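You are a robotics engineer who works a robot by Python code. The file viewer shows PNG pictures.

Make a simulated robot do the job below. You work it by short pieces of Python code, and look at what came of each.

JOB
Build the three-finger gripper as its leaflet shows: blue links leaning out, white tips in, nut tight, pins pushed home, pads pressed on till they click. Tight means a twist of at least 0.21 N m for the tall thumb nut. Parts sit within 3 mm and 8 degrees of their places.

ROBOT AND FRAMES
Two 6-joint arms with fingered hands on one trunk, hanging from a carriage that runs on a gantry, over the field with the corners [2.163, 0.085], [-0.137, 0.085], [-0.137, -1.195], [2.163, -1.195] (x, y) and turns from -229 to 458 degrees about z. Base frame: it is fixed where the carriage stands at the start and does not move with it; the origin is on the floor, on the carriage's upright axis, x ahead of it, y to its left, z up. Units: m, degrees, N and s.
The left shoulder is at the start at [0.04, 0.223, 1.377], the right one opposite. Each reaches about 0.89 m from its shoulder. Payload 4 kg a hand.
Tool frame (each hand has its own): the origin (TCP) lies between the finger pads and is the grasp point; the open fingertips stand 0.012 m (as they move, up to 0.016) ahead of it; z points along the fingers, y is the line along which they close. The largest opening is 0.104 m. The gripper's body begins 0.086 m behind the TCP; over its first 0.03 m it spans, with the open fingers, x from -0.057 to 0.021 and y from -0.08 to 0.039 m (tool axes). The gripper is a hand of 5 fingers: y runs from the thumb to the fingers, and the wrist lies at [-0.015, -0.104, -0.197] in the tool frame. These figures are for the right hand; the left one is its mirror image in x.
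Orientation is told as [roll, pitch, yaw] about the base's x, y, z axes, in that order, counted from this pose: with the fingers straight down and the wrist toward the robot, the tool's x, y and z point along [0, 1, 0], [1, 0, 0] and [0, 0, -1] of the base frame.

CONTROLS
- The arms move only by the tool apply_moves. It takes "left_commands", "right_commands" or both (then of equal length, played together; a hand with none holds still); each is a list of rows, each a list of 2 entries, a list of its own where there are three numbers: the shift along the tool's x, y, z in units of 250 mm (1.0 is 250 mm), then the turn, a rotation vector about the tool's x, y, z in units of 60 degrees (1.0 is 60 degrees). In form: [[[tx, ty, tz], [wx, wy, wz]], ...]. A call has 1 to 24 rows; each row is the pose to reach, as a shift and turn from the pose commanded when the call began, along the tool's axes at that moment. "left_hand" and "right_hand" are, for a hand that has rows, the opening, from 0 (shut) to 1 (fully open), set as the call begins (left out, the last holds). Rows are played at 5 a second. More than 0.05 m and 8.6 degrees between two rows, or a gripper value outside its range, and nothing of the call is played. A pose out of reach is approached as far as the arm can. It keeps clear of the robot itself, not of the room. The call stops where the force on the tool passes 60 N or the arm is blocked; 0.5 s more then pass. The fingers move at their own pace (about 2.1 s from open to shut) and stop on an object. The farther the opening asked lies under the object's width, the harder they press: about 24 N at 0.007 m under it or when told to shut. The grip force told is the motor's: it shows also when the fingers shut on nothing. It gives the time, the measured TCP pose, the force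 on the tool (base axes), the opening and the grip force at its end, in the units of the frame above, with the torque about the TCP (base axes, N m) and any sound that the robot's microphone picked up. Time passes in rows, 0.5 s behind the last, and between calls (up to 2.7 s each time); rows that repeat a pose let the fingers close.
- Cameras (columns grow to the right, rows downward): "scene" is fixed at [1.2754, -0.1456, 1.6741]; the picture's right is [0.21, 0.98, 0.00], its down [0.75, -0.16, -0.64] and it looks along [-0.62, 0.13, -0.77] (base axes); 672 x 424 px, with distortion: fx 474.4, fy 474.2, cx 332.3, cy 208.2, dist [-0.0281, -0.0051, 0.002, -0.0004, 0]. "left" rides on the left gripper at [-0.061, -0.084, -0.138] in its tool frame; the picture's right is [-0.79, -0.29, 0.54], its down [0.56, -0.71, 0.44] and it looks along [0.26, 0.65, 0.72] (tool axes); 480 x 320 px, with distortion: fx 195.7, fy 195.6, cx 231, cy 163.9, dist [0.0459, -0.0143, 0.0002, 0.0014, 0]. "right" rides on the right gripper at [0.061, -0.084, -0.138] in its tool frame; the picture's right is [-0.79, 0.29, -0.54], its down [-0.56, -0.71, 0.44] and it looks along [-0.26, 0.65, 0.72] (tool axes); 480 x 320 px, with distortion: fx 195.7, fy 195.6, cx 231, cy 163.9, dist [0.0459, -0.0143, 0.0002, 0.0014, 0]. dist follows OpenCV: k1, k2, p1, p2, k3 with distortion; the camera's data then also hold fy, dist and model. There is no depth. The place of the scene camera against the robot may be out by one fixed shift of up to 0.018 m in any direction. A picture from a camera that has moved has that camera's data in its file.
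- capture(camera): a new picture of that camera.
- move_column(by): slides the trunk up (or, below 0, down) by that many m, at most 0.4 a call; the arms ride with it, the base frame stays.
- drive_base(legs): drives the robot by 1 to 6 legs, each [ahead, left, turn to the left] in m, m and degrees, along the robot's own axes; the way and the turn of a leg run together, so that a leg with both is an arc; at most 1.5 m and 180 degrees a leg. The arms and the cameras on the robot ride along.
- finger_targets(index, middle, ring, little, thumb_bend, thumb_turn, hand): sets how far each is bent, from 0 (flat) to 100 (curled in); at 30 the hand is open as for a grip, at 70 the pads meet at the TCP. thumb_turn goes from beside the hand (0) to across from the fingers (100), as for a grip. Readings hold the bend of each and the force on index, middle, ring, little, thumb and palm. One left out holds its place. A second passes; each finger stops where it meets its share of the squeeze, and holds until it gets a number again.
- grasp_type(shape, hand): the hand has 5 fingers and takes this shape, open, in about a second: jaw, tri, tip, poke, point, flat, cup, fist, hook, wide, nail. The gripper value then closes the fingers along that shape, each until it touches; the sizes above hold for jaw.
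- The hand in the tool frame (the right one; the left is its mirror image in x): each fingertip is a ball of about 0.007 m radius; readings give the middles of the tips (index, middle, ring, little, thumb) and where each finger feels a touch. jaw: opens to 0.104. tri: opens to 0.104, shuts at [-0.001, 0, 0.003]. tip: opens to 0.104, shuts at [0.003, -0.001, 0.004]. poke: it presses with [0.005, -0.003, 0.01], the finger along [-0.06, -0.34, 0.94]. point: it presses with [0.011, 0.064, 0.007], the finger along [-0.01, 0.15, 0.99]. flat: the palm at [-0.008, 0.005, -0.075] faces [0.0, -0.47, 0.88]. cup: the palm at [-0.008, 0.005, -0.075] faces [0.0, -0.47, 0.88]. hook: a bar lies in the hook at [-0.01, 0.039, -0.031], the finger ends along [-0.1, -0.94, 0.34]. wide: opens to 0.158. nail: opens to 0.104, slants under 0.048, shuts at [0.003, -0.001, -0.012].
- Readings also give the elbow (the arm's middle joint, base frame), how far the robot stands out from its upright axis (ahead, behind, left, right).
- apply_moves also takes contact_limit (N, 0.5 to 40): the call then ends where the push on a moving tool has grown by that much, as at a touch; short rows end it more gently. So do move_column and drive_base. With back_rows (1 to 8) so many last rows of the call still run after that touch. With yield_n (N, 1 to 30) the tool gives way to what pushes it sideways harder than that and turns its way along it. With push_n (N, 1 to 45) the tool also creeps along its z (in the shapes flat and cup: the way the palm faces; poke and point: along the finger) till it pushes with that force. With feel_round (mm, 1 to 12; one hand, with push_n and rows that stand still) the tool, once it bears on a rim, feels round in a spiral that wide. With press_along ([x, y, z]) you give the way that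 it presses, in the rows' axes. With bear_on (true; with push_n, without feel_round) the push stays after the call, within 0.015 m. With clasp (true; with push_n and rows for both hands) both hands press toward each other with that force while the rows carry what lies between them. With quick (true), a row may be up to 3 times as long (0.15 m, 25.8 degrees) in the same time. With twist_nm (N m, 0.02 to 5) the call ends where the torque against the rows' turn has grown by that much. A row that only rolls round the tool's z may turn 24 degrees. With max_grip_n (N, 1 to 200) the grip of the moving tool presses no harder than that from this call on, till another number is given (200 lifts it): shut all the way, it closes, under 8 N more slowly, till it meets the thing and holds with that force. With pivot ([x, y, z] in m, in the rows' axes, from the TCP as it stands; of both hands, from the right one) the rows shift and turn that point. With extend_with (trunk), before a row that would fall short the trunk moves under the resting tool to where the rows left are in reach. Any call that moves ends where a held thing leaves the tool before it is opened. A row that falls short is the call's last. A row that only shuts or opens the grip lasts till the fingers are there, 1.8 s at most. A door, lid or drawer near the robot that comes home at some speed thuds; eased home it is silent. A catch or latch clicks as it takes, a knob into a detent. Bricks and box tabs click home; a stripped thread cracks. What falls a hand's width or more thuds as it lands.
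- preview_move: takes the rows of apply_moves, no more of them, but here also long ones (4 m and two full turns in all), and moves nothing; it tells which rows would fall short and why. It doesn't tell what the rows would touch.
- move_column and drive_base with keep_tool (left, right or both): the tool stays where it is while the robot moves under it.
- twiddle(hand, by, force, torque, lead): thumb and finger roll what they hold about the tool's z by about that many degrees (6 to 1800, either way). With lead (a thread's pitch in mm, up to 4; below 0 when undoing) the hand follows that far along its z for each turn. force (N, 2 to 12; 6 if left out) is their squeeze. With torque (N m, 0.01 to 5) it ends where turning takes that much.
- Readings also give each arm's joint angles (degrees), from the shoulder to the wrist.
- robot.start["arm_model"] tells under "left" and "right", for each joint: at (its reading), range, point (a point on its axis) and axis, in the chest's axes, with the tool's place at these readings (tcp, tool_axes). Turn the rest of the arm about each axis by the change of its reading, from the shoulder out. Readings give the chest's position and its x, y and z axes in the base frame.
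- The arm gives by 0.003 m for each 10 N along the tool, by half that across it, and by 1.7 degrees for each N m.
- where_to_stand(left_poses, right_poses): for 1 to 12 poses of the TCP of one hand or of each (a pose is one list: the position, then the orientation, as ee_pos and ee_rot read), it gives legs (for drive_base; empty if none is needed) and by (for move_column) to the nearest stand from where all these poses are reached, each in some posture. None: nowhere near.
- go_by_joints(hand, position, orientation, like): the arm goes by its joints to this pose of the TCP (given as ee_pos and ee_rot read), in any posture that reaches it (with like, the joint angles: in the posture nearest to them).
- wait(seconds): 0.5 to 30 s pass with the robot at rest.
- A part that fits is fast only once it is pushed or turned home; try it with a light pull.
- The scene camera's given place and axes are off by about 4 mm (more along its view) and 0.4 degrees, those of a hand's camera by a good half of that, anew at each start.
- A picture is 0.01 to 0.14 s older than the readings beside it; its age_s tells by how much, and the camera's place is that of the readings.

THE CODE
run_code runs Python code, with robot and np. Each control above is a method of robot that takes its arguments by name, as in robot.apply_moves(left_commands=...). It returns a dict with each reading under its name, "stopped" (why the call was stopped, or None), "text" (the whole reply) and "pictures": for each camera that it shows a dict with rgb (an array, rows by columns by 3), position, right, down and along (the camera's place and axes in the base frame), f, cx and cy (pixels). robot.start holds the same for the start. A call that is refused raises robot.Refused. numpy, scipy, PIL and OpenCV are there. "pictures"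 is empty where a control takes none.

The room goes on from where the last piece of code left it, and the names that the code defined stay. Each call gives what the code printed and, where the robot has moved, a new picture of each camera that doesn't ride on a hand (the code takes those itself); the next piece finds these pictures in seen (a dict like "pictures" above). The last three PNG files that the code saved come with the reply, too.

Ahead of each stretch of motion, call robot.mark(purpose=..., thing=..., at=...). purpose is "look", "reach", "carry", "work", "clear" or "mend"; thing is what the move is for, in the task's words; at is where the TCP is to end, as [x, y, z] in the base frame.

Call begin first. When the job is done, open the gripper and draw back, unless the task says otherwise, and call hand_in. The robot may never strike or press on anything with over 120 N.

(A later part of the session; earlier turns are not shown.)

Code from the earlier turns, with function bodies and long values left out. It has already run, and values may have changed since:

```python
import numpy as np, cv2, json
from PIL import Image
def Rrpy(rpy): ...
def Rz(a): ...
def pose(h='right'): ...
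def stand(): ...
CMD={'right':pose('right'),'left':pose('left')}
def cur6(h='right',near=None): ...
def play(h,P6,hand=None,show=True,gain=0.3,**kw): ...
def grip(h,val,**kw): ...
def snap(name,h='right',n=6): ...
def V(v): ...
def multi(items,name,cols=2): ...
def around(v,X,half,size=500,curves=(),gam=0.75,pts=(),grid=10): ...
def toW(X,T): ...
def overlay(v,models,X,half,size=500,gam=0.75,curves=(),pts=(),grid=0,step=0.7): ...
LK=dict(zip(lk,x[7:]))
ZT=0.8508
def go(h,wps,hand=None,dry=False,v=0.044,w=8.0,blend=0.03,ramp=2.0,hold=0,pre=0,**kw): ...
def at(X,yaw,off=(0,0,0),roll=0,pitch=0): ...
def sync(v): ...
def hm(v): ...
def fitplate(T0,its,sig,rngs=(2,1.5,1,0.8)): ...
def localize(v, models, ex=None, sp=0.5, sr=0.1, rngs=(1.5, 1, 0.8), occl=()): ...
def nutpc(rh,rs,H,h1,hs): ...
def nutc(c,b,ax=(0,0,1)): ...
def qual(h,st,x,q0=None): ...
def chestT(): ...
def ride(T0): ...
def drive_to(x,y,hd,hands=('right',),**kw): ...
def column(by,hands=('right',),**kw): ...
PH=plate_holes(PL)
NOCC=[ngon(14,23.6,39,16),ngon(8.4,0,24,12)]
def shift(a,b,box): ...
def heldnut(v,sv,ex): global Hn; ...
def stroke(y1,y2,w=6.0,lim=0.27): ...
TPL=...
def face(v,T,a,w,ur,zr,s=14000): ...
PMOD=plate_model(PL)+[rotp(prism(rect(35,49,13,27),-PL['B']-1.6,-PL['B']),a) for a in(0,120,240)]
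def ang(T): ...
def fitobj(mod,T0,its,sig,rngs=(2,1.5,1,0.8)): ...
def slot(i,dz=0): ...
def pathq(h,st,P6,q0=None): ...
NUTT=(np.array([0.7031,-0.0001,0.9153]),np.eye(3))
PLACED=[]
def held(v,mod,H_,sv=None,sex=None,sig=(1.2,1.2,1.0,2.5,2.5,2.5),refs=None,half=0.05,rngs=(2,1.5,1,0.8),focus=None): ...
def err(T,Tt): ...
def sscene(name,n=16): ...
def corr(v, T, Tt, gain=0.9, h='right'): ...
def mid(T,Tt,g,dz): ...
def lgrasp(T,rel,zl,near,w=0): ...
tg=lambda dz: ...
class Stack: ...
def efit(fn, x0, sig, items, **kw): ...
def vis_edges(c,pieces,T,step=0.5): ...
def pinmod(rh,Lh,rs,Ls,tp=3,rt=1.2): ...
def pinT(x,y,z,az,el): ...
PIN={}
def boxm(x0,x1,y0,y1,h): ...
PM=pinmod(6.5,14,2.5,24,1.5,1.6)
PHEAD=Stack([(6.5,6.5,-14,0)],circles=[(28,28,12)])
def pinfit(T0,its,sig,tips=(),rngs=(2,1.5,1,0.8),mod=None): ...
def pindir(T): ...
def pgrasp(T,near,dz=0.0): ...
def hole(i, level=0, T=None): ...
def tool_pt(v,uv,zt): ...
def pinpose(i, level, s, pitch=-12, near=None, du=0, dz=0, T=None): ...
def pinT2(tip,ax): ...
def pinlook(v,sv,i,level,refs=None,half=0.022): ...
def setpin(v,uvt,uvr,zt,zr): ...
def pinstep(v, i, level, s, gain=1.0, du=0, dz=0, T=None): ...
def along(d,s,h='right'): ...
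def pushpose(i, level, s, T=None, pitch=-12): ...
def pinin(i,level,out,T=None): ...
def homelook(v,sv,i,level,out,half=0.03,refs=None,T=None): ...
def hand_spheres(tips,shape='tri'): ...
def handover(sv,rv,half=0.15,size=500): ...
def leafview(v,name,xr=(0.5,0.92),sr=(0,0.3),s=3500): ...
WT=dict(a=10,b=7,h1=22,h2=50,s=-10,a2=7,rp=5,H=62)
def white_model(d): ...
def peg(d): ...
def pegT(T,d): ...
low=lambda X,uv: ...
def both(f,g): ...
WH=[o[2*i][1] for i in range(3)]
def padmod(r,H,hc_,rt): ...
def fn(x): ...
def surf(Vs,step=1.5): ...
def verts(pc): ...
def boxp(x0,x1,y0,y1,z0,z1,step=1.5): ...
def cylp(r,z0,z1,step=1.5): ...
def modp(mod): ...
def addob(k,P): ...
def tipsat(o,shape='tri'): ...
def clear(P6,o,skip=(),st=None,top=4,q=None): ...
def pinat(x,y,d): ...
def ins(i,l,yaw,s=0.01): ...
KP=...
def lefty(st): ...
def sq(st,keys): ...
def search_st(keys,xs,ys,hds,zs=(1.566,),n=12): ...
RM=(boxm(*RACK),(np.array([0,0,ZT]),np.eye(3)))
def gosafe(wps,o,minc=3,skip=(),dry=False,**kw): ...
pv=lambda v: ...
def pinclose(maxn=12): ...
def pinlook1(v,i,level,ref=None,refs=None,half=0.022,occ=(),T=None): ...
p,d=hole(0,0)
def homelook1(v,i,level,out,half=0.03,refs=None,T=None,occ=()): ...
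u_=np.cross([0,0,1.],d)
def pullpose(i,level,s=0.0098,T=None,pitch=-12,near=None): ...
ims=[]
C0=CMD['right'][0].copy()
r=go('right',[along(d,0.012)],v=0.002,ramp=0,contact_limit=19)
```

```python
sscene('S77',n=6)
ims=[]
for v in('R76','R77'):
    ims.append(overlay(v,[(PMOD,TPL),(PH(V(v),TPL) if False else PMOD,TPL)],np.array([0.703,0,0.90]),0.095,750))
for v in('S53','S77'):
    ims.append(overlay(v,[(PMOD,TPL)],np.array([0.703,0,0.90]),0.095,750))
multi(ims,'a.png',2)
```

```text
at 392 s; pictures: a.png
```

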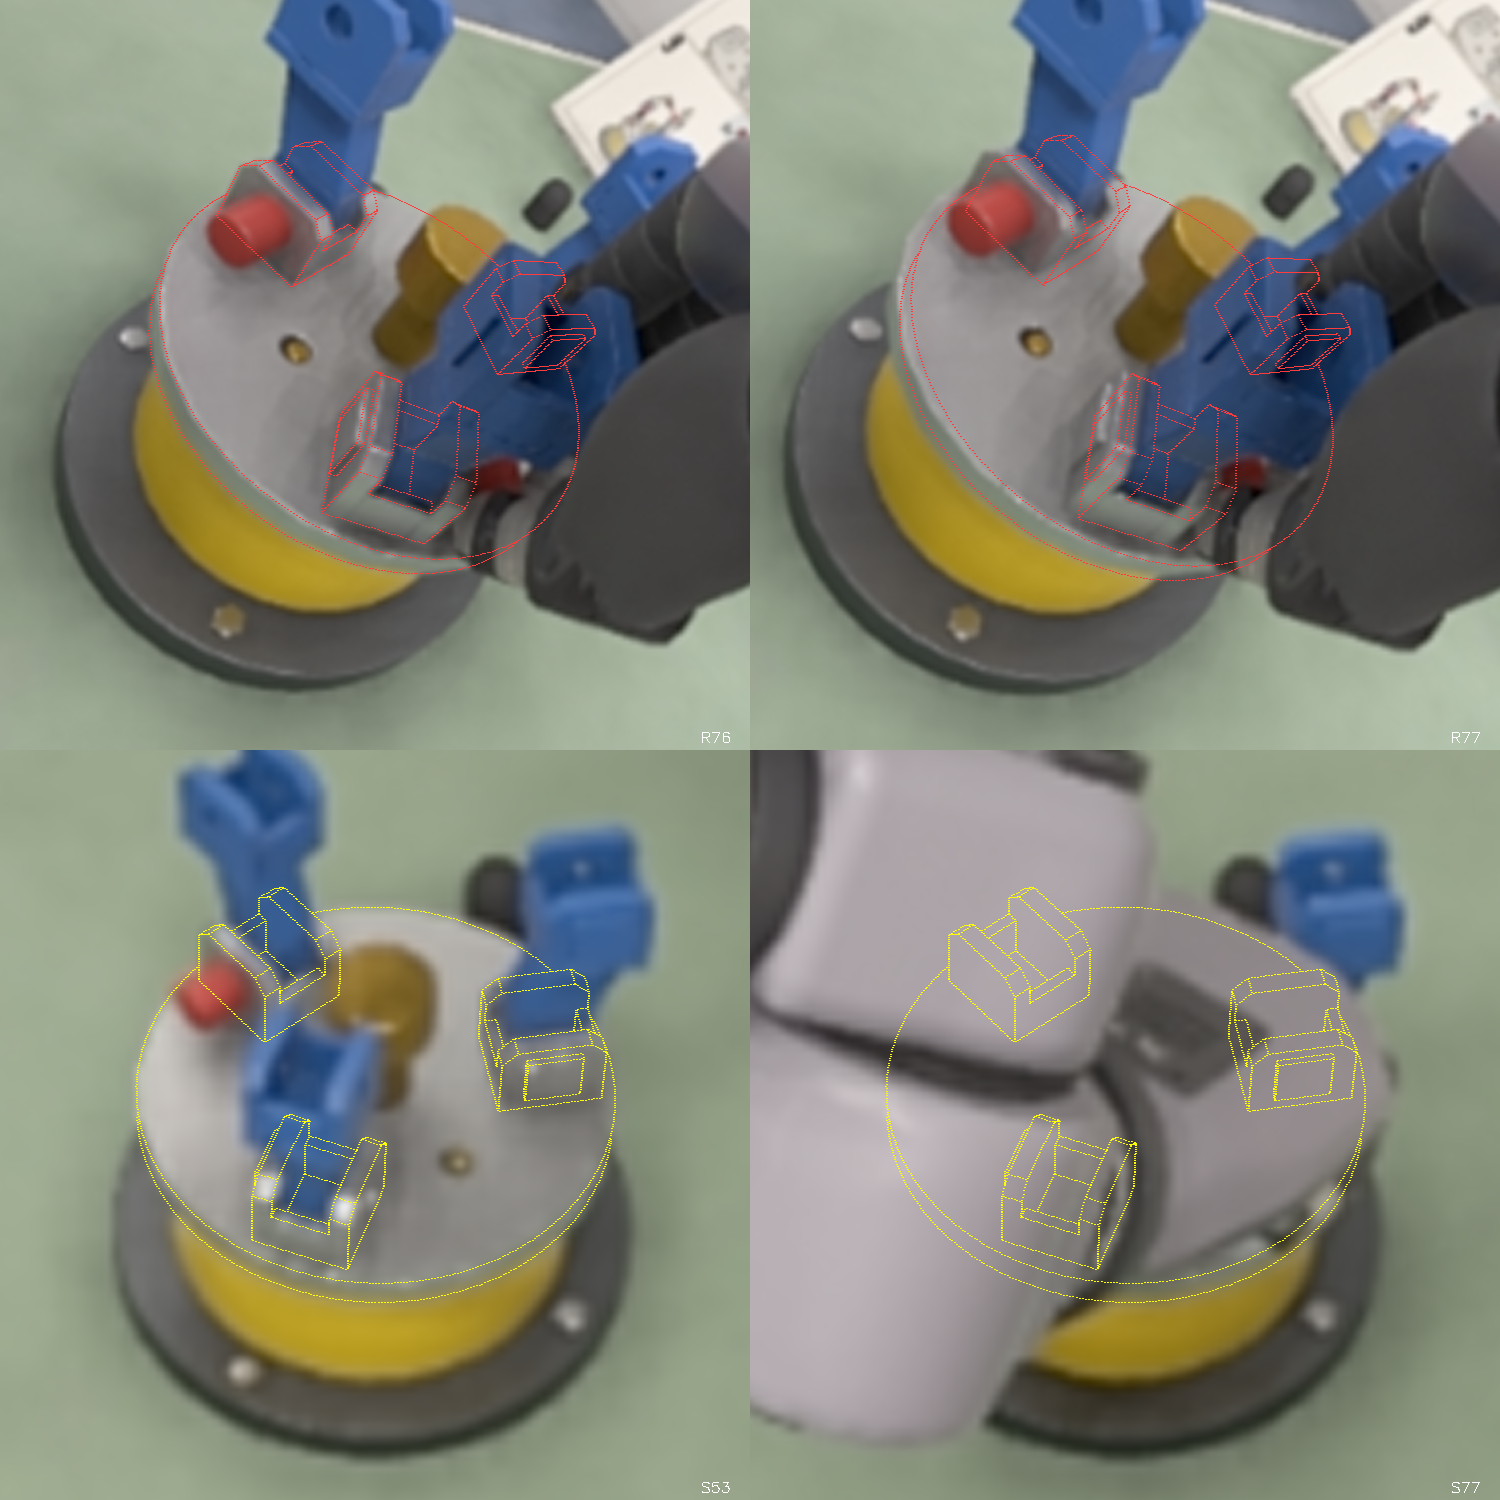

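```python
r=go('right',[along(d,-0.0145)],v=0.006,ramp=0,hold=1,gain=0)
print('F along',np.array(r['right_force'])@d,(pose('right')[0]-C0)@d*1e3,(CMD['right'][0]-C0)@d*1e3)
r=go('right',[along(d,-0.005)],v=0.001,ramp=0,contact_limit=3,gain=0)
print('F along',np.array(r['right_force'])@d,(pose('right')[0]-C0)@d*1e3);print(np.array(r['right_fingertips'])[[0,1,4]]*1e3)
snap('R78');homelook1('R78',0,0,0.0)
```

```text
rows 4 ik err 0.1mm margin 32 maxdq 1 elbow z 1.33 qend [-33.  42.  91. 104. -37. -88.]
t 392.4 stopped: None
right pos [0.7521, -0.0059, 0.9317] rot [2.6, -11.4, 133.9] F [2.2, -2.8, 2.7] M [0.0, 0.02, 0.01] gap 0.0001 grip 19.9 [12.9, 0.0, 0.0, 0.0, 20.7, 0.0]
["right joints allow a turn about the tool's z of: [30.0, -120.0]"]
  meas-cmd mm [ 0.4 -2.2  0.9]
F along 1.173968735093097 7.105517140982708 5.499999999999998
rows 6 ik err 0.1mm margin 34 maxdq 1 elbow z 1.33 qend [-31.  42.  89. 104. -38. -88.]
t 393.6 stopped: stopped in row 3 (right hand): the force on the tool changed by as much as was asked; the commanded pose now lies on the row's line, as far along as the tool got
right pos [0.7523, -0.0056, 0.9318] rot [2.6, -11.5, 134.0] F [1.7, -1.3, 1.9] M [-0.03, 0.01, 0.0] gap 0.0001 grip 19.9 [12.9, 0.0, 0.0, 0.0, 20.5, 0.0]
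["right joints allow a turn about the tool's z of: [30.0, -120.0]", "stopped in row 3 (right hand): the force on the tool changed by as much as was asked; the commanded pose now lies on the row's line, as far along as the tool got"]
F along 0.17953008862664482 6.745028078931573
[[ 7.2 12.1  5. ]
 [-9.8 -1.9 -0.4]
 [-1.6 -9.   3.1]]
n/med [(461, 0.21), (16, 0.16)]
R78 tool shift mm/deg [ 0.67 -0.47 -0.48 -0.   -0.01 -0.  ] sd [0.18 0.2  0.3  0.1  0.09 0.09]
index rel hole [ -6.4 -11.4   1.8]
at 394 s; pictures: scene, a.png
```

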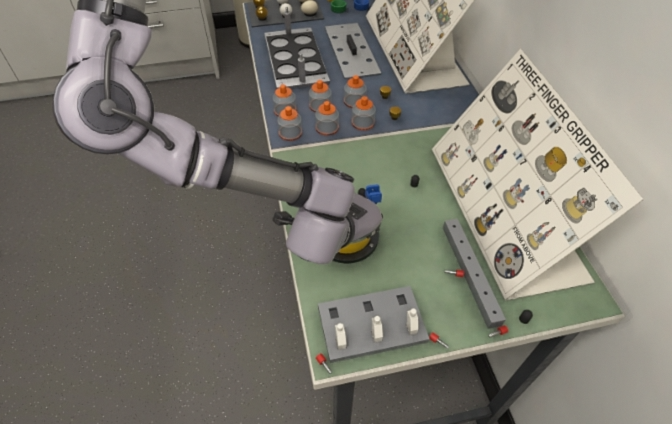

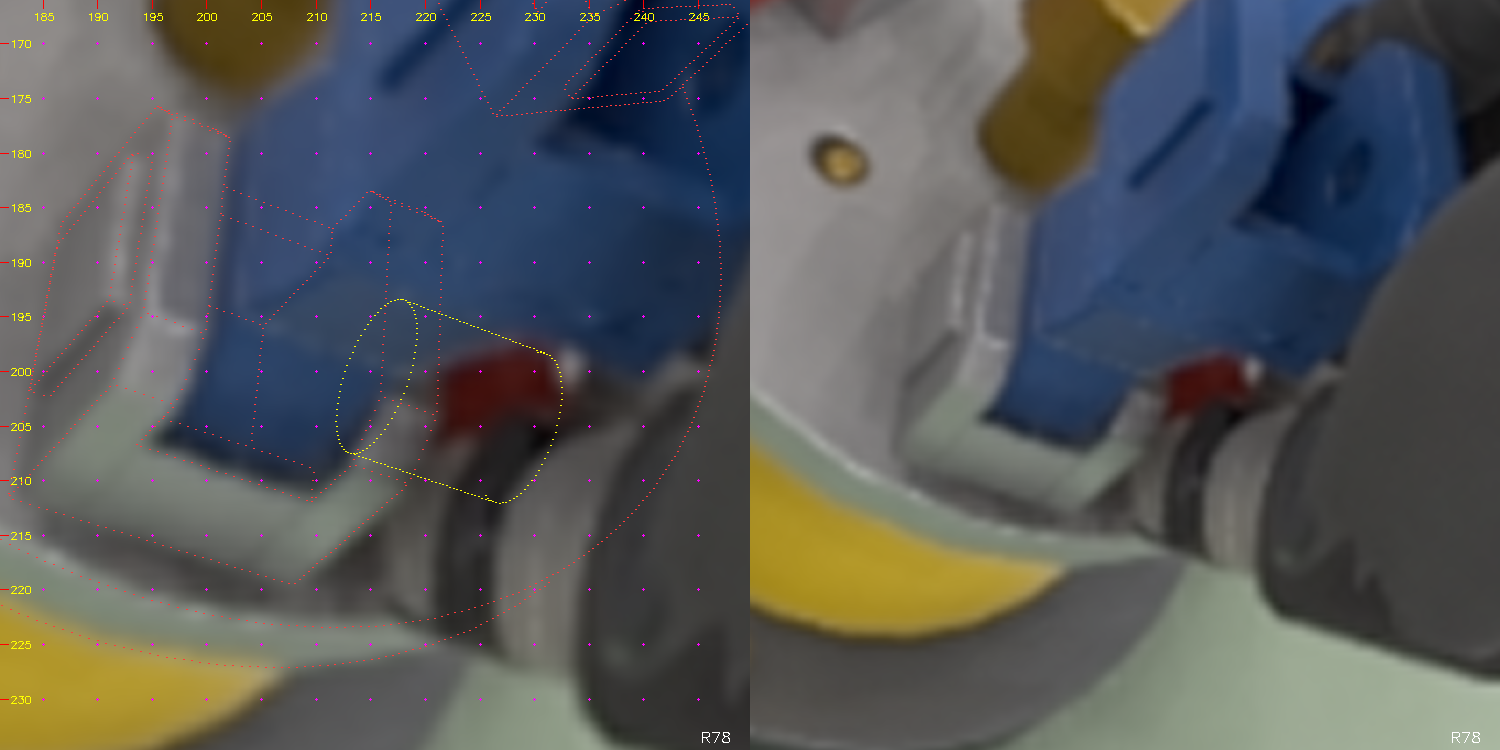

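```python
r=play('right',[cur6()]*4,hand=0,max_grip_n=6,gain=0)
print([l for l in r['text'].split('\n') if 'right_mean' in l or 'right_touch' in l]);print(np.array(r['right_fingertips'])[[0,1,4]]*1e3)
snap('R79');homelook1('R79',0,0,0.0)
```

```text
t 394.7 stopped: None
right pos [0.7522, -0.0042, 0.9306] rot [2.6, -11.5, 134.0] F [1.1, -2.7, 2.9] M [-0.01, 0.0, -0.02] gap 0.001 grip 6.7 [6.1, 0.6, 0.1, 0.0, 7.9, 0.0]
["right joints allow a turn about the tool's z of: [30.0, -120.0]"]
  meas-cmd mm [-0.1  1.4 -1.2]
['right_mean force: [2.59, -2.03, 2.67]', 'right_touch: [[0.0048, 0.0072, 0.0046], [-0.0056, -0.0022, 0.0021], -, -, [-0.0016, -0.0056, 0.0032]]']
[[  5.8  11.2   5. ]
 [-10.5   0.6   2.2]
 [ -2.3 -11.1   2.5]]
n/med [(459, 0.21), (16, 0.2)]
R79 tool shift mm/deg [-0.13 -0.17  0.08 -0.01  0.   -0.01] sd [0.16 0.19 0.3  0.1  0.09 0.09]
index rel hole [ -7.8 -11.4   1.5]
at 395 s; pictures: scene, a.png
```

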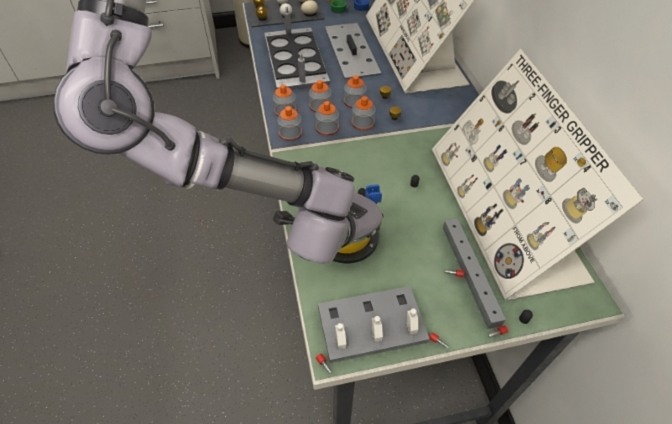

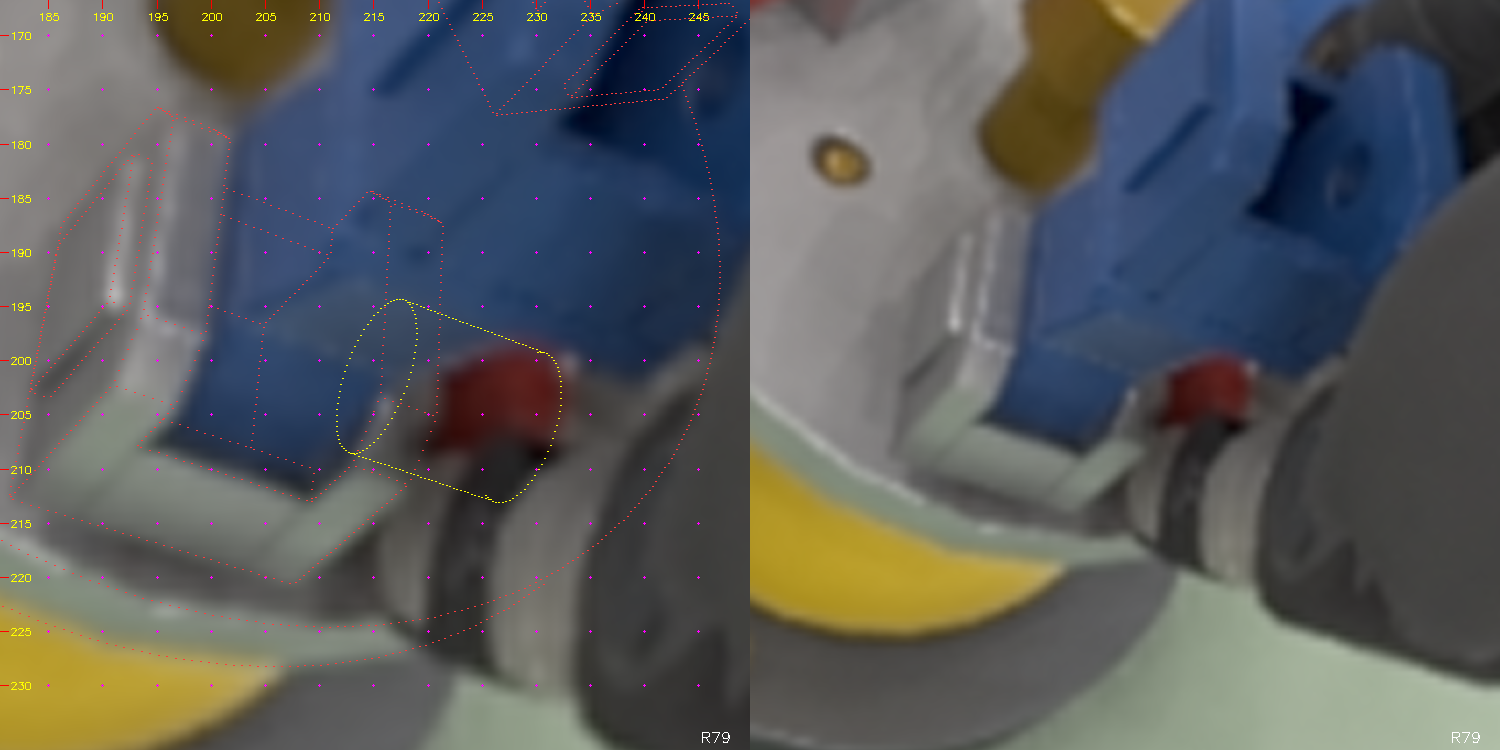

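```python
c=cur6();c[:3]+=np.array([2.6,-2.0,2.7])*0.00045
r=play('right',[c]*3,gain=0);print([l for l in r['text'].split('\n') if 'right_mean' in l])
p0_=pose('right')[0].copy()
r=play('right',[along(d,-0.001*k) for k in(1,2,3,3.5,3.5,3.5)],gain=0)
print('moved',(pose('right')[0]-p0_)@d*1e3);print([l for l in r['text'].split('\n') if 'right_mean' in l],np.array(r['right_mean force'])@d);print(np.array(r['right_fingertips'])[[0,1,4]]*1e3)
snap('R80');homelook1('R80',0,0,0.0)
```

```text
t 395.6 stopped: None
right pos [0.7526, -0.0046, 0.931] rot [2.6, -11.5, 134.0] F [-0.4, 0.4, 0.1] M [-0.01, -0.01, 0.0] gap 0.0017 grip 4.2 [4.5, 0.5, 0.0, 0.1, 4.9, 0.0]
["right joints allow a turn about the tool's z of: [30.0, -120.0]"]
  meas-cmd mm [-0.9  1.9 -2. ]
['right_mean force: [0.41, -0.64, 0.32]']
t 396.9 stopped: None
right pos [0.7539, -0.0019, 0.9322] rot [2.6, -11.5, 134.0] F [0.8, -0.4, 0.5] M [-0.01, 0.0, -0.01] gap 0.0019 grip 3.6 [4.5, 0.3, 0.0, 0.1, 4.7, 0.0]
["right joints allow a turn about the tool's z of: [30.0, -120.0]"]
  meas-cmd mm [-1.5  1.7 -0.8]
moved -2.9750660038638737
['right_mean force: [-0.01, -0.2, -0.07]'] 0.1738899379003124
[[  6.7  12.3   5.5]
 [ -9.5   1.    1.7]
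 [ -2.3 -11.1   2.5]]
n/med [(471, 0.22), (16, 0.2)]
R80 tool shift mm/deg [ 0.46  0.04 -0.4   0.   -0.02 -0.02] sd [0.17 0.19 0.3  0.1  0.09 0.09]
index rel hole [-10.5 -12.    2.1]
at 397 s; pictures: scene, a.png
```

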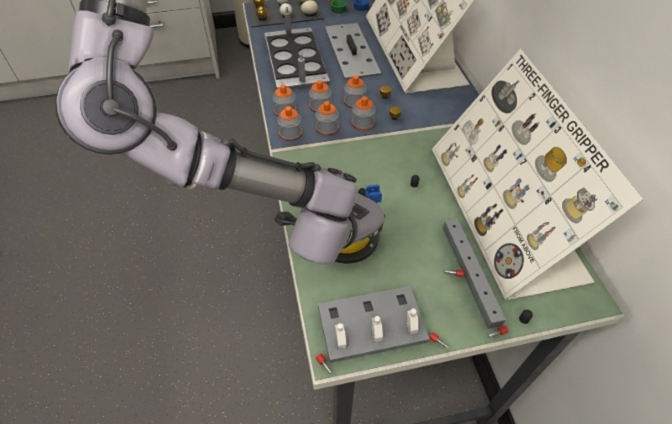

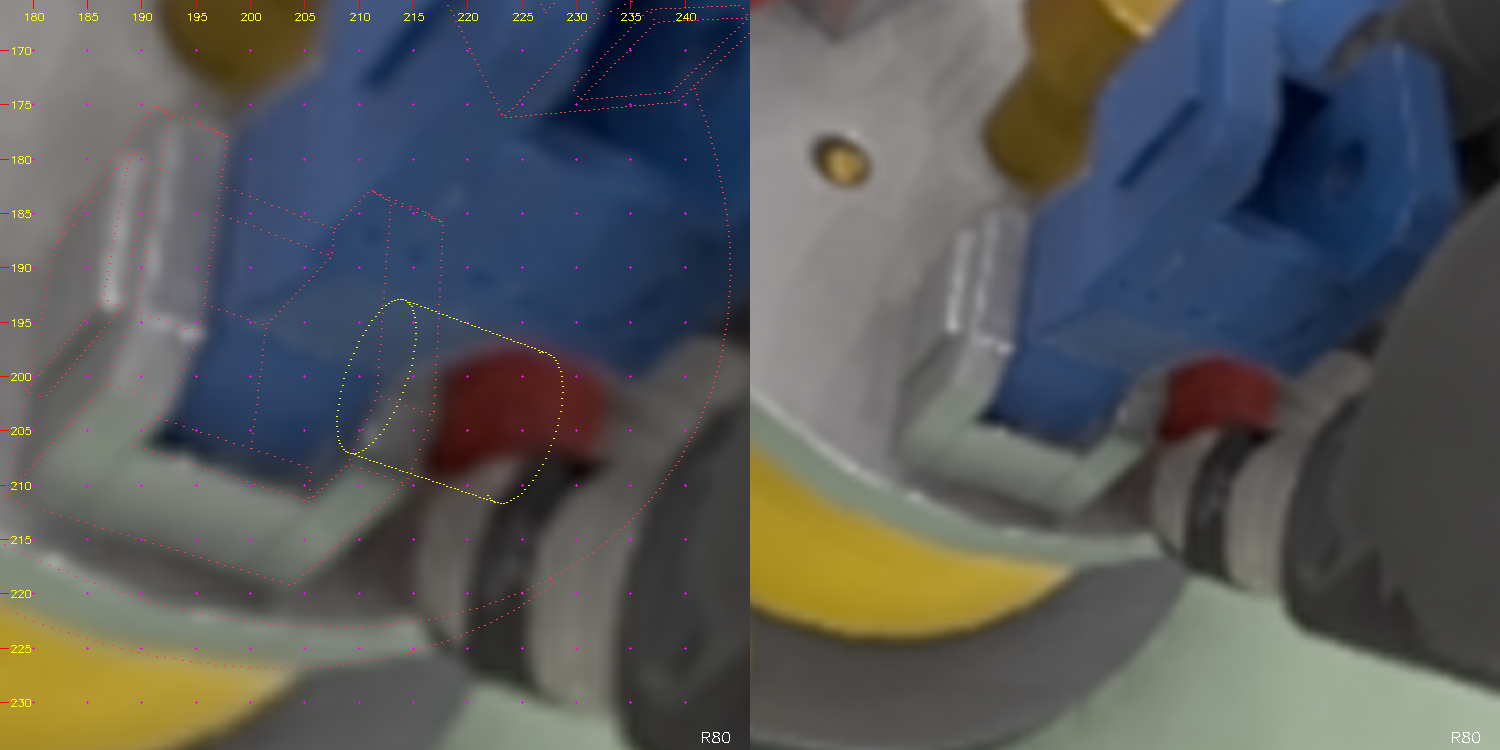

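```python
r=go('right',[along(d,0.008)],v=0.002,ramp=0,contact_limit=4)
r=grip('right',0.2)
robot.mark(purpose='clear',thing='lower pin of slot 0',at=[0.79,0.035,1.0])
snap('R81');homelook1('R81',0,0,0.0)
def wpose(T,rel,h=39,dz=0,near=90,roll=0):
    u=WT['s']*(h-WT['h1'])/(WT['h2']-WT['h1']);y=ang(T)+rel;y=(y-near+180)%360-180+near
    return at(toW(np.array([[u,0,h]]),T)[0]+[0,0,dz],y,(-0.0015,-0.0003,0.0036),roll=roll)
def wslot(i): T=slot(i);return (toW(np.array([[LK['s'],0,52.4]]),T)[0],T[1])
KP.update(p5=np.r_[0.832,0.175,0.862,0,0,165],p5b=np.r_[0.825,0.15,0.862,0,0,175],w0=wpose(WH[0],90),w2=wpose(WH[2],90),w1r=wpose(WH[1],270),i0=wpose(wslot(0),90,dz=0.03),i1=wpose(wslot(1),90,dz=0.03),i2=wpose(wslot(2),90,dz=0.03),i2r=wpose(wslot(2),270,dz=0.03))
print([w[0] for w in WH],LK)
search_st(['p5','p5b','s1L'],np.arange(0.5,0.95,0.1),(-0.45,-0.4,-0.35,-0.3),(130,145,160),n=10)
search_st(['p5','s1L','w0','w2','w1r','i0','i1','i2r'],np.arange(0.6,1.0,0.1),(-0.45,-0.4,-0.35,-0.3),(135,150,165),zs=(1.566,1.61),n=10)
```

```text
rows 5 ik err 0.1mm margin 32 maxdq 1 elbow z 1.34 qend [-34.  42.  91. 105. -37. -89.]
t 398.7 stopped: stopped in row 5 (right hand): the force on the tool changed by as much as was asked; the commanded pose now lies on the row's line, as far along as the tool got
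right pos [0.753, -0.0067, 0.932] rot [2.5, -11.5, 133.9] F [1.7, 3.4, -0.5] M [0.03, 0.02, -0.04] gap 0.0013 grip 5.9 [5.3, 1.0, 0.0, 0.1, 5.4, 0.1]
["right joints allow a turn about the tool's z of: [30.0, -120.0]", "stopped in row 5 (right hand): the force on the tool changed by as much as was asked; the commanded pose now lies on the row's line, as far along as the tool got"]
t 400.5 stopped: None
right pos [0.7513, -0.0066, 0.9324] rot [2.6, -11.4, 133.8] F [0.2, 0.1, -0.5] M [0.02, -0.03, 0.03] gap 0.023 grip 0.1 [0.0, 0.0, 0.0, 0.1, 0.0, 0.0]
["right joints allow a turn about the tool's z of: [30.0, -120.0]"]
  meas-cmd mm [-1.7  0.1  0.4]
n/med [(453, 0.21), (19, 0.22)]
R81 tool shift mm/deg [ 0.5   0.24 -0.12 -0.   -0.01 -0.02] sd [0.17 0.2  0.31 0.1  0.09 0.09]
index rel hole [ -6.6 -16.5   4.4]
[array([ 0.93803324, -0.06485032,  0.8528    ]), array([9.38033243e-01, 3.54853928e-04, 8.52800000e-01]), array([0.93803324, 0.06572267, 0.8528    ])] {'a': np.float64(10.015024659020177), 'b': np.float64(6.894909882966727), 'h1': np.float64(23.82806827555108), 'h2': np.float64(46.88235104317259), 's': np.float64(8.213180961077976), 'A': np.float64(13.24132501484008), 'B': np.float64(12.201228986944399), 'H': np.float64(72.52777551408046), 'g': np.float64(7.397421342718781), 'c': np.float64(3.644991744559334), 'H2': np.float64(62.23206187496261), 'A2': np.float64(10.406043504718783)}
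[0.6, -0.3, 145.0, 1.566] [16, 19, 15] lefty -0.13
[0.7, -0.4, 160.0, 1.566] [15, 18, 22] lefty -0.41
[0.8, -0.45, 160.0, 1.566] [16, 19, 15] lefty -0.46
[0.9, -0.3, 145.0, 1.566] [18, 23, 15] lefty -0.13
[0.6, -0.35, 145.0, 1.566] [18, 21, 13] lefty -0.18
[0.8, -0.4, 145.0, 1.566] [18, 23, 11] lefty -0.23
[0.7, -0.35, 160.0, 1.566] [9, 14, 25] lefty -0.36
[0.8, -0.35, 145.0, 1.566] [14, 20, 9] lefty -0.18
[0.8, -0.3, 130.0, 1.566] [27, 33, 9] lefty 0.04
[0.7, -0.4, 130.0, 1.566] [19, 21, 8] lefty -0.06
[0.7, -0.35, 150.0, 1.61] [16, 16, 11, 8, 25, 6, 14, 9] lefty -0.24
[0.8, -0.35, 165.0, 1.61] [7, 25, 13, 16, 23, 6, 12, 9] lefty -0.42
[0.8, -0.4, 150.0, 1.566] [13, 11, 14, 20, 35, 5, 23, 6] lefty -0.29
[0.8, -0.4, 165.0, 1.61] [7, 18, 14, 15, 27, 16, 5, 20] lefty -0.47
[0.7, -0.4, 135.0, 1.566] [21, 5, 9, 9, 24, 4, 24, 6] lefty -0.12
[0.7, -0.4, 150.0, 1.566] [17, 11, 6, 10, 25, 14, 3, 18] lefty -0.29
[0.7, -0.35, 150.0, 1.566] [9, 13, 4, 10, 20, 2, 8, 5] lefty -0.24
[0.6, -0.3, 135.0, 1.566] [19, 3, 2, 4, 22, 1, 6, 2] lefty -0.02
[0.8, -0.4, 165.0, 1.566] [6, 21, 7, 11, 18, 15, 1, 19] lefty -0.47
[0.9, -0.4, 165.0, 1.566] [1, 17, 17, 21, 29, 11, 25, 14] lefty -0.47
at 401 s; pictures: scene, a.png
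```

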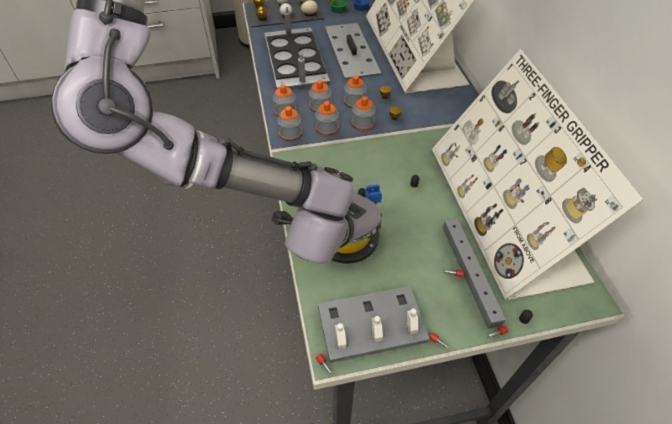

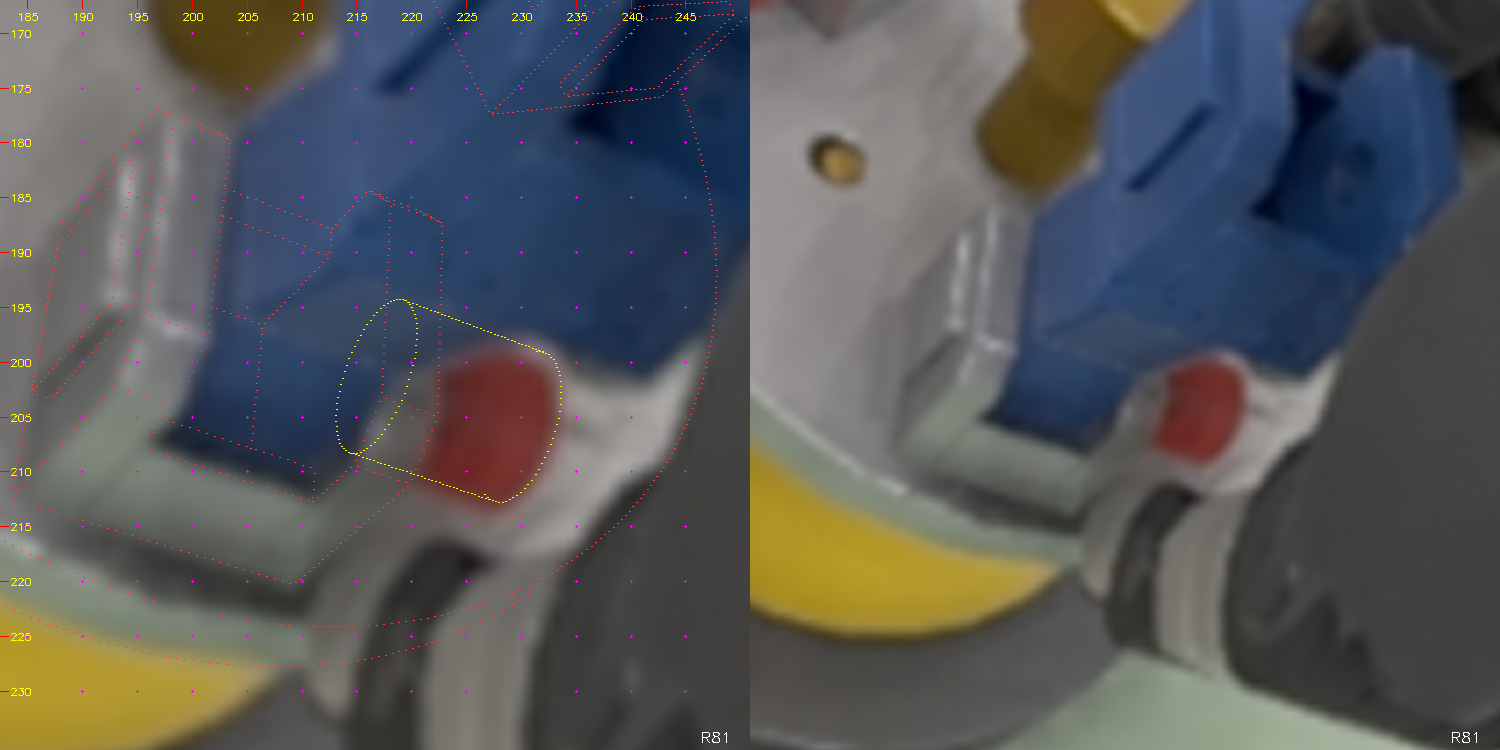

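```python
T5=pinT(*PIN['p5']);d5=T5[1][:,2].copy();d5[2]=0;d5/=np.linalg.norm(d5);n5=np.cross([0,0,1.],d5)
print(d5,n5)
def mpush(X,yaw,o=0.24): return at(X,yaw,(-0.0103,0.0075+0.052*o,0.004))
for yaw in(156,165,175,185):
    X=np.r_[(T5[0]+d5*0.0095-n5*0.0125)[:2],ZT+0.009];g=mpush(X,yaw);W=g[:3]+tipsat(0.24)@Rrpy(g[3:]).T
    print(yaw,g.round(3),[(a,float(b),c_) for a,b,c_,_ in clear(g,0.24)],[(round((w-T5[0])@d5*1e3,1),round((w-T5[0])@n5*1e3,1)) for w in W[[0,1,4]]])
for L in(0.035,0.045,0.055,0.065):
  for dd_ in(240,246,260,275):
    hc_=T5[0]-d5*0.007+n5*L;T=pinat(hc_[0]*1e3+7*np.cos(np.radians(dd_)),hc_[1]*1e3+7*np.sin(np.radians(dd_)),dd_);print(L,dd_,hc_[:2].round(3),[(a,float(b),c_) for a,b,c_,_ in clear(pgrasp(T,160),0.24,top=3)])
KP.update(p5=np.r_[0.838,0.175,0.862,0,0,165],p5b=np.r_[0.89,0.172,0.862,0,0,170],s1La=ins(1,0,255),s1Lb=ins(1,0,278))
search_st(['p5','p5b','s1La','s1Lb','w0','w2','w1r','i0','i1','i2r'],np.arange(0.7,0.95,0.05),(-0.44,-0.41,-0.38,-0.35),(150,157,165),zs=(1.566,1.61),n=10)
```

```text
[-0.40125149 -0.91596792  0.        ] [ 0.91596792 -0.40125149  0.        ]
156 [  0.838   0.169   0.864   0.      0.    156.   ] [('rack', 6.9, 'middle'), ('table', 7.1, 'middle'), ('tray', 56.3, 'thumb'), ('leaflet', 63.1, 'little')] [(np.float64(27.0), np.float64(-12.6)), (np.float64(9.8), np.float64(-12.5)), (np.float64(20.0), np.float64(27.9))]
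165 [  0.84    0.172   0.864   0.      0.    165.   ] [('table', 7.1, 'middle'), ('rack', 8.8, 'middle'), ('leaflet', 61.5, 'little'), ('tray', 63.2, 'thumb')] [(np.float64(26.8), np.float64(-9.9)), (np.float64(9.8), np.float64(-12.5)), (np.float64(13.6), np.float64(29.0))]
175 [8.43e-01 1.75e-01 8.64e-01 0.00e+00 0.00e+00 1.75e+02] [('table', 7.1, 'middle'), ('rack', 11.1, 'middle'), ('leaflet', 60.5, 'little'), ('tray', 71.5, 'thumb')] [(np.float64(26.1), np.float64(-6.9)), (np.float64(9.8), np.float64(-12.4)), (np.float64(6.3), np.float64(29.1))]
185 [8.45e-01 1.78e-01 8.64e-01 0.00e+00 0.00e+00 1.85e+02] [('table', 7.1, 'middle'), ('rack', 12.9, 'middle'), ('leaflet', 60.3, 'little'), ('tray', 75.8, 'index')] [(np.float64(24.9), np.float64(-4.1)), (np.float64(9.8), np.float64(-12.4)), (np.float64(-0.9), np.float64(27.9))]
0.035 240 [0.874 0.183] [('rack', -6.8, 'middle'), ('table', 5.1, 'middle'), ('leaflet', 52.8, 'little')]
0.035 246 [0.874 0.183] [('rack', -4.1, 'middle'), ('table', 5.1, 'middle'), ('leaflet', 52.7, 'little')]
0.035 260 [0.874 0.183] [('rack', 3.0, 'middle'), ('table', 5.1, 'middle'), ('leaflet', 53.9, 'little')]
0.035 275 [0.874 0.183] [('table', 5.1, 'middle'), ('rack', 11.1, 'middle'), ('leaflet', 57.8, 'little')]
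0.045 240 [0.883 0.179] [('rack', -2.9, 'middle'), ('table', 5.1, 'middle'), ('leaflet', 56.3, 'little')]
0.045 246 [0.883 0.179] [('rack', -0.2, 'middle'), ('table', 5.1, 'middle'), ('leaflet', 56.1, 'little')]
0.045 260 [0.883 0.179] [('table', 5.1, 'middle'), ('rack', 7.0, 'middle'), ('leaflet', 57.3, 'little')]
0.045 275 [0.883 0.179] [('table', 5.1, 'middle'), ('rack', 15.2, 'middle'), ('leaflet', 61.2, 'little')]
0.055 240 [0.892 0.175] [('rack', 1.2, 'middle'), ('table', 5.1, 'middle'), ('tray', 56.0, 'thumb')]
0.055 246 [0.892 0.175] [('rack', 3.9, 'middle'), ('table', 5.1, 'middle'), ('tray', 58.8, 'thumb')]
0.055 260 [0.892 0.175] [('table', 5.1, 'middle'), ('rack', 11.0, 'middle'), ('leaflet', 60.8, 'little')]
0.055 275 [0.892 0.175] [('table', 5.1, 'middle'), ('rack', 17.8, 'ring'), ('tray', 62.1, 'index')]
0.065 240 [0.901 0.171] [('rack', 4.6, 'middle'), ('table', 5.1, 'middle'), ('tray', 52.2, 'thumb')]
0.065 246 [0.901 0.171] [('table', 5.1, 'middle'), ('rack', 7.4, 'middle'), ('tray', 54.8, 'thumb')]
0.065 260 [0.901 0.171] [('table', 5.1, 'middle'), ('rack', 15.0, 'middle'), ('tray', 61.8, 'thumb')]
0.065 275 [0.901 0.171] [('table', 5.1, 'middle'), ('rack', 19.5, 'ring'), ('tray', 58.1, 'index')]
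[0.8, -0.44, 157.0, 1.566] [15, 11, 21, 10, 12, 19, 31, 19, 12, 22] lefty -0.41
[0.8, -0.41, 157.0, 1.566] [9, 18, 22, 8, 11, 17, 28, 12, 16, 15] lefty -0.38
[0.8, -0.38, 157.0, 1.61] [12, 9, 22, 11, 16, 15, 33, 8, 21, 10] lefty -0.35
[0.85, -0.41, 157.0, 1.566] [8, 13, 21, 9, 16, 22, 34, 9, 25, 11] lefty -0.38
[0.8, -0.41, 150.0, 1.566] [14, 20, 17, 8, 15, 20, 34, 7, 24, 8] lefty -0.3
[0.85, -0.44, 165.0, 1.566] [9, 13, 21, 9, 13, 17, 27, 16, 7, 26] lefty -0.51
[0.75, -0.38, 157.0, 1.566] [8, 19, 27, 9, 6, 11, 20, 9, 7, 12] lefty -0.35
[0.8, -0.35, 165.0, 1.61] [8, 11, 31, 18, 13, 16, 23, 6, 12, 9] lefty -0.42
[0.85, -0.38, 165.0, 1.61] [6, 11, 21, 9, 18, 20, 30, 11, 17, 13] lefty -0.45
[0.7, -0.38, 150.0, 1.566] [14, 15, 21, 5, 5, 11, 23, 10, 6, 13] lefty -0.27
at 401 s; pictures: none, as the robot has not moved
```

```python
def ridepath(x,st1,st0=None,n=14):
    st0=st0 or stand();dth=(st1[2]-st0[2]+180)%360-180;D=np.array([st1[0]-st0[0],st1[1]-st0[1],0])
    if abs(dth)<0.5: return np.array([np.r_[x[:3]+D*t,x[3:]] for t in np.linspace(0,1,n)])
    C=np.r_[st0[0],st0[1],0]+D/2+np.cross([0,0,1.],D)/2/np.tan(np.radians(dth/2))
    return np.array([np.r_[C+Rz(dth*t)@(x[:3]-C),x[3],x[4],x[5]+dth*t] for t in np.linspace(0,1,n)])
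for i in(0,2): addob(f'pinL{i}',toW(cylp(6.5,-14,0),pinin(i,0,0)))
sync('R81');c=cur6(near=130);st1=(0.81,-0.425,155)
w1=c.copy();w1[:3]+=-d*0.024-u_*0.0008;w2=np.r_[0.80,0.035,0.965,0,-6,128];w3=np.r_[0.835,0.035,0.99,0,0,118]
P6=gosafe([w1,w2,w3],0.2,dry=True,v=0.03,blend=0.012,ramp=2.5)
RP=ridepath(w3,st1);print(RP[-1],clear(RP,0.2),sq(st1+(1.566,),['p5','p5b','s1La','s1Lb','w0','w2','w1r','i0','i1','i2r']))
for x in P6[:4]: print(x.round(4),clear(x,0.2,top=3))
```

```text
clear [('pinL0', 4.3, 'index', 0), ('base', 4.9, 'thumb', 0), ('link0', 8.9, 'thumb', 0), ('nut', 12.9, 'index', 0)]
rows 6 ik err 0.1mm margin 27 maxdq 18 elbow z 1.33 qend [-39.  53. 102.  70. -25. -35.]
[7.61412368e-01 1.13796847e-01 9.90000000e-01 0.00000000e+00
 0.00000000e+00 1.82501539e+02] [('link1', np.float64(40.4), 'index', 13), ('base', np.float64(81.9), 'index', 13), ('link0', np.float64(83.4), 'thumb', 0), ('pinL0', np.float64(91.0), 'index', 0)] [12, 18, 20, 10, 14, 20, 33, 13, 22, 16]
[ 7.574000e-01  2.200000e-03  9.320000e-01  2.737500e+00 -1.168800e+01
  1.341265e+02] [('pinL0', np.float64(4.3), 'index', 0), ('base', np.float64(4.9), 'thumb', 0), ('link0', np.float64(8.9), 'thumb', 0)]
[ 7.710000e-01  1.780000e-02  9.383000e-01  2.217300e+00 -1.060720e+01
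  1.329624e+02] [('base', np.float64(15.7), 'index', 0), ('pinL0', np.float64(18.9), 'index', 0), ('link1', np.float64(21.8), 'index', 0)]
[ 7.911000e-01  2.970000e-02  9.567000e-01  6.861000e-01 -7.425700e+00
  1.295356e+02] [('base', np.float64(38.2), 'index', 0), ('link1', np.float64(39.1), 'index', 0), ('pinL0', np.float64(43.4), 'index', 0)]
[ 8.136000e-01  3.500000e-02  9.747000e-01  0.000000e+00 -3.668100e+00
  1.241135e+02] [('link1', np.float64(64.0), 'index', 0), ('link0', np.float64(65.5), 'thumb', 0), ('base', np.float64(65.5), 'index', 0)]
at 401 s; pictures: none, as the robot has not moved
```

```python
w2=np.r_[0.80,0.04,0.962,0,-5,132];w3=np.r_[0.82,0.05,0.985,0,0,130]
RP=ridepath(w3,st1);print(RP[-1],clear(RP,0.2))
assert clear(RP,0.2)[0][1]>15
r=gosafe([w1,w2,w3],0.2,v=0.03,blend=0.012,ramp=2.5)
snap('R82',n=3)
robot.mark(purpose='reach',thing='lower pin beside the rack (second)',at=[0.84,0.172,0.864])
r=drive_to(*st1)
snap('R83');sscene('S83',n=6)
Tp=pinin(0,0,0)
multi([overlay('R82',[(PHEAD,Tp),(PMOD,TPL)],Tp[0],0.05,700),overlay('R83',[(PHEAD,Tp),(PMOD,TPL)],Tp[0],0.06,700)],'a.png',2)
```

```text
[7.41416112e-01 1.06715197e-01 9.85000000e-01 0.00000000e+00
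 0.00000000e+00 1.94501539e+02] [('link1', np.float64(23.7), 'index', 13), ('base', np.float64(69.1), 'index', 13), ('nut', np.float64(81.3), 'index', 13), ('link0', np.float64(82.6), 'thumb', 0)]
clear [('pinL0', 4.1, 'index', 0), ('base', 4.7, 'thumb', 0), ('link0', 8.1, 'thumb', 0), ('nut', 12.2, 'index', 0)]
rows 6 ik err 0.0mm margin 35 maxdq 11 elbow z 1.33 qend [-31.  51.  99.  80. -37. -54.]
t 402.2 stopped: None
right pos [0.8199, 0.0503, 0.9842] rot [-0.4, 0.2, 129.6] F [0.6, 0.2, -0.6] M [-0.01, -0.02, -0.05] gap 0.023 grip 0.0 [0.0, 0.0, 0.0, 0.0, 0.0, 0.1]
["right joints allow a turn about the tool's z of: [190.0, -100.0]"]
  meas-cmd mm [-0.1  0.3 -0.8]
t 405.4 stopped: None
right pos [0.7411, 0.1049, 0.9842] rot [-0.4, 0.1, -166.0] F [1.4, -0.2, -0.4] M [0.03, -0.02, 0.02] gap 0.023 grip 0.1 [0.0, 0.0, 0.0, 0.1, 0.1, 0.1]
['cut short: leg 1']
stand [  0.8081  -0.4253 154.8623   1.5659] [array([ 0.4, -1.7,  0.2])]
at 405 s; pictures: scene, a.png
```

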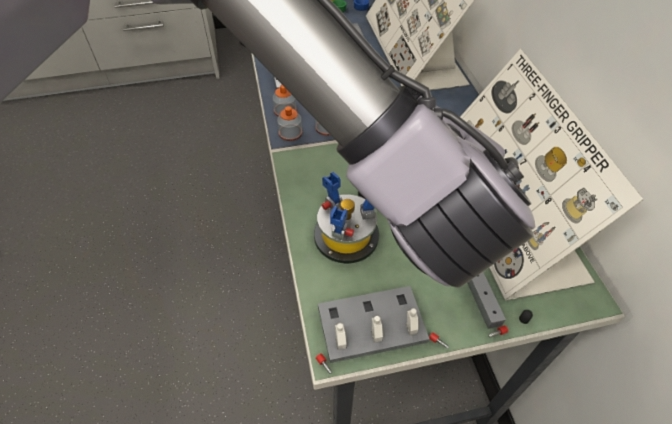

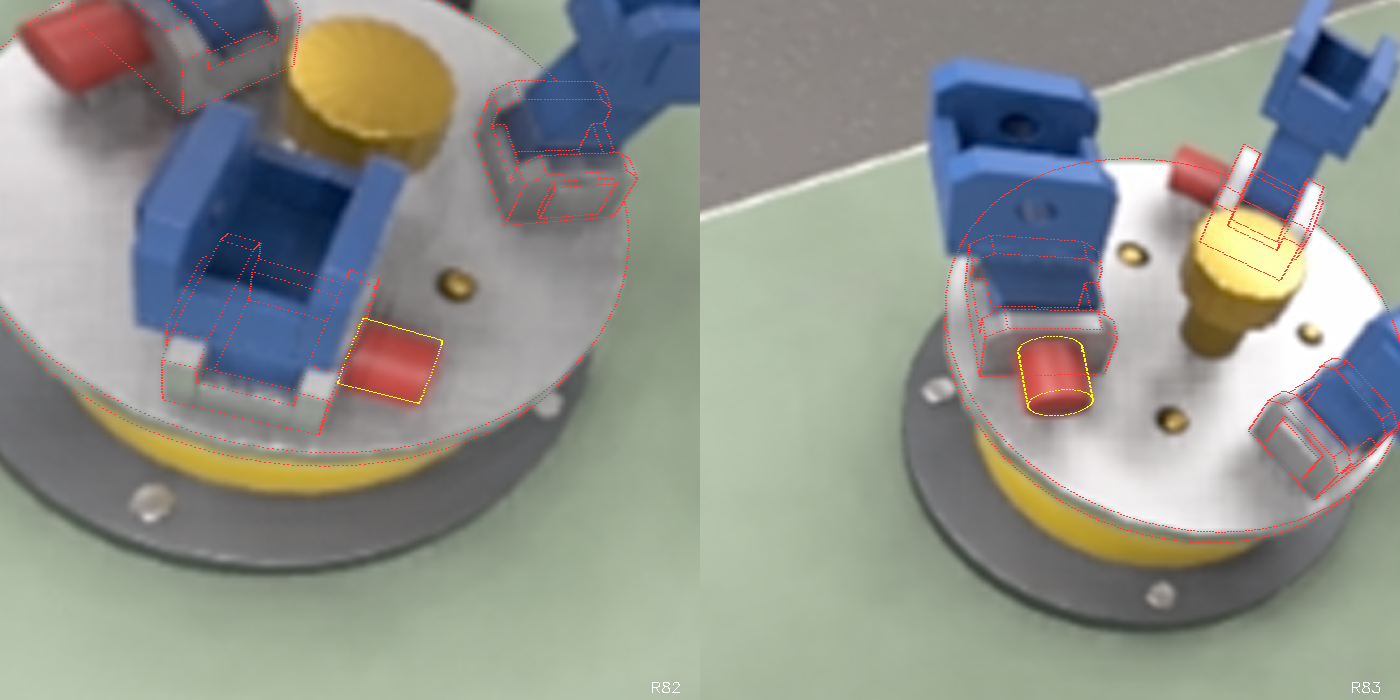

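```python
localize('R83',[(PMOD,TPL),(PH,TPL)],occl=[(NOCC,NUTT)]+PLACED);sync('R83')
X=np.r_[(T5[0]+d5*0.0095-n5*0.0125)[:2],ZT+0.009];g=mpush(X,165)
r=gosafe([g+[-0.01,-0.012,0.06,0,0,3],g+[0,0,0.024,0,0,0]],0.24,hand=0.24)
snap('R84');sscene('S84',n=4)
T5=pinfit(T5,[('R84',1,hm('R84'))],(2,2,0.1,0.3,0.3,4),mod=PM,rngs=(3,2,1.5,1,0.8));print(T5[0],pindir(T5))
multi([overlay('R84',[(PM,T5),RM],T5[0],0.05,750),overlay('S84',[(PM,T5),RM],T5[0],0.06,750)],'a.png',2)
```

```text
n/med [(625, 0.3), (48, 0.19)]
R83 tool shift mm/deg [-0.09 -0.16  0.47 -0.04  0.02  0.01] sd [0.24 0.19 0.36 0.09 0.09 0.09]
clear [('rack', 14.7, 'middle', 5), ('link1', 27.6, 'index', 0), ('table', 31.1, 'middle', 5), ('base', 66.6, 'index', 0)]
rows 6 ik err 0.1mm margin 31 maxdq 9 elbow z 1.33 qend [-26.  44.  70. 100. -23. -66.]
t 407.0 stopped: None
right pos [0.8421, 0.1695, 0.8892] rot [-0.2, 0.0, 164.8] F [0.3, 0.5, 0.3] M [-0.03, 0.01, -0.01] gap 0.0261 grip 0.1 [0.0, 0.1, 0.0, 0.0, 0.0, 0.0]
["right joints allow a turn about the tool's z of: [0.0, -60.0]"]
  meas-cmd mm [ 1.6 -2.2  1.4]
n/med [(38, 0.18)]
fit [-0.28  1.49  0.   -0.    0.   -1.68] [0.4  0.44 0.1  0.3  0.3  1.62]
[0.83884424 0.19196388 0.85707291] (np.float64(-115.34023855753964), np.float64(-4.352562431788103))
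at 407 s; pictures: scene, a.png
```

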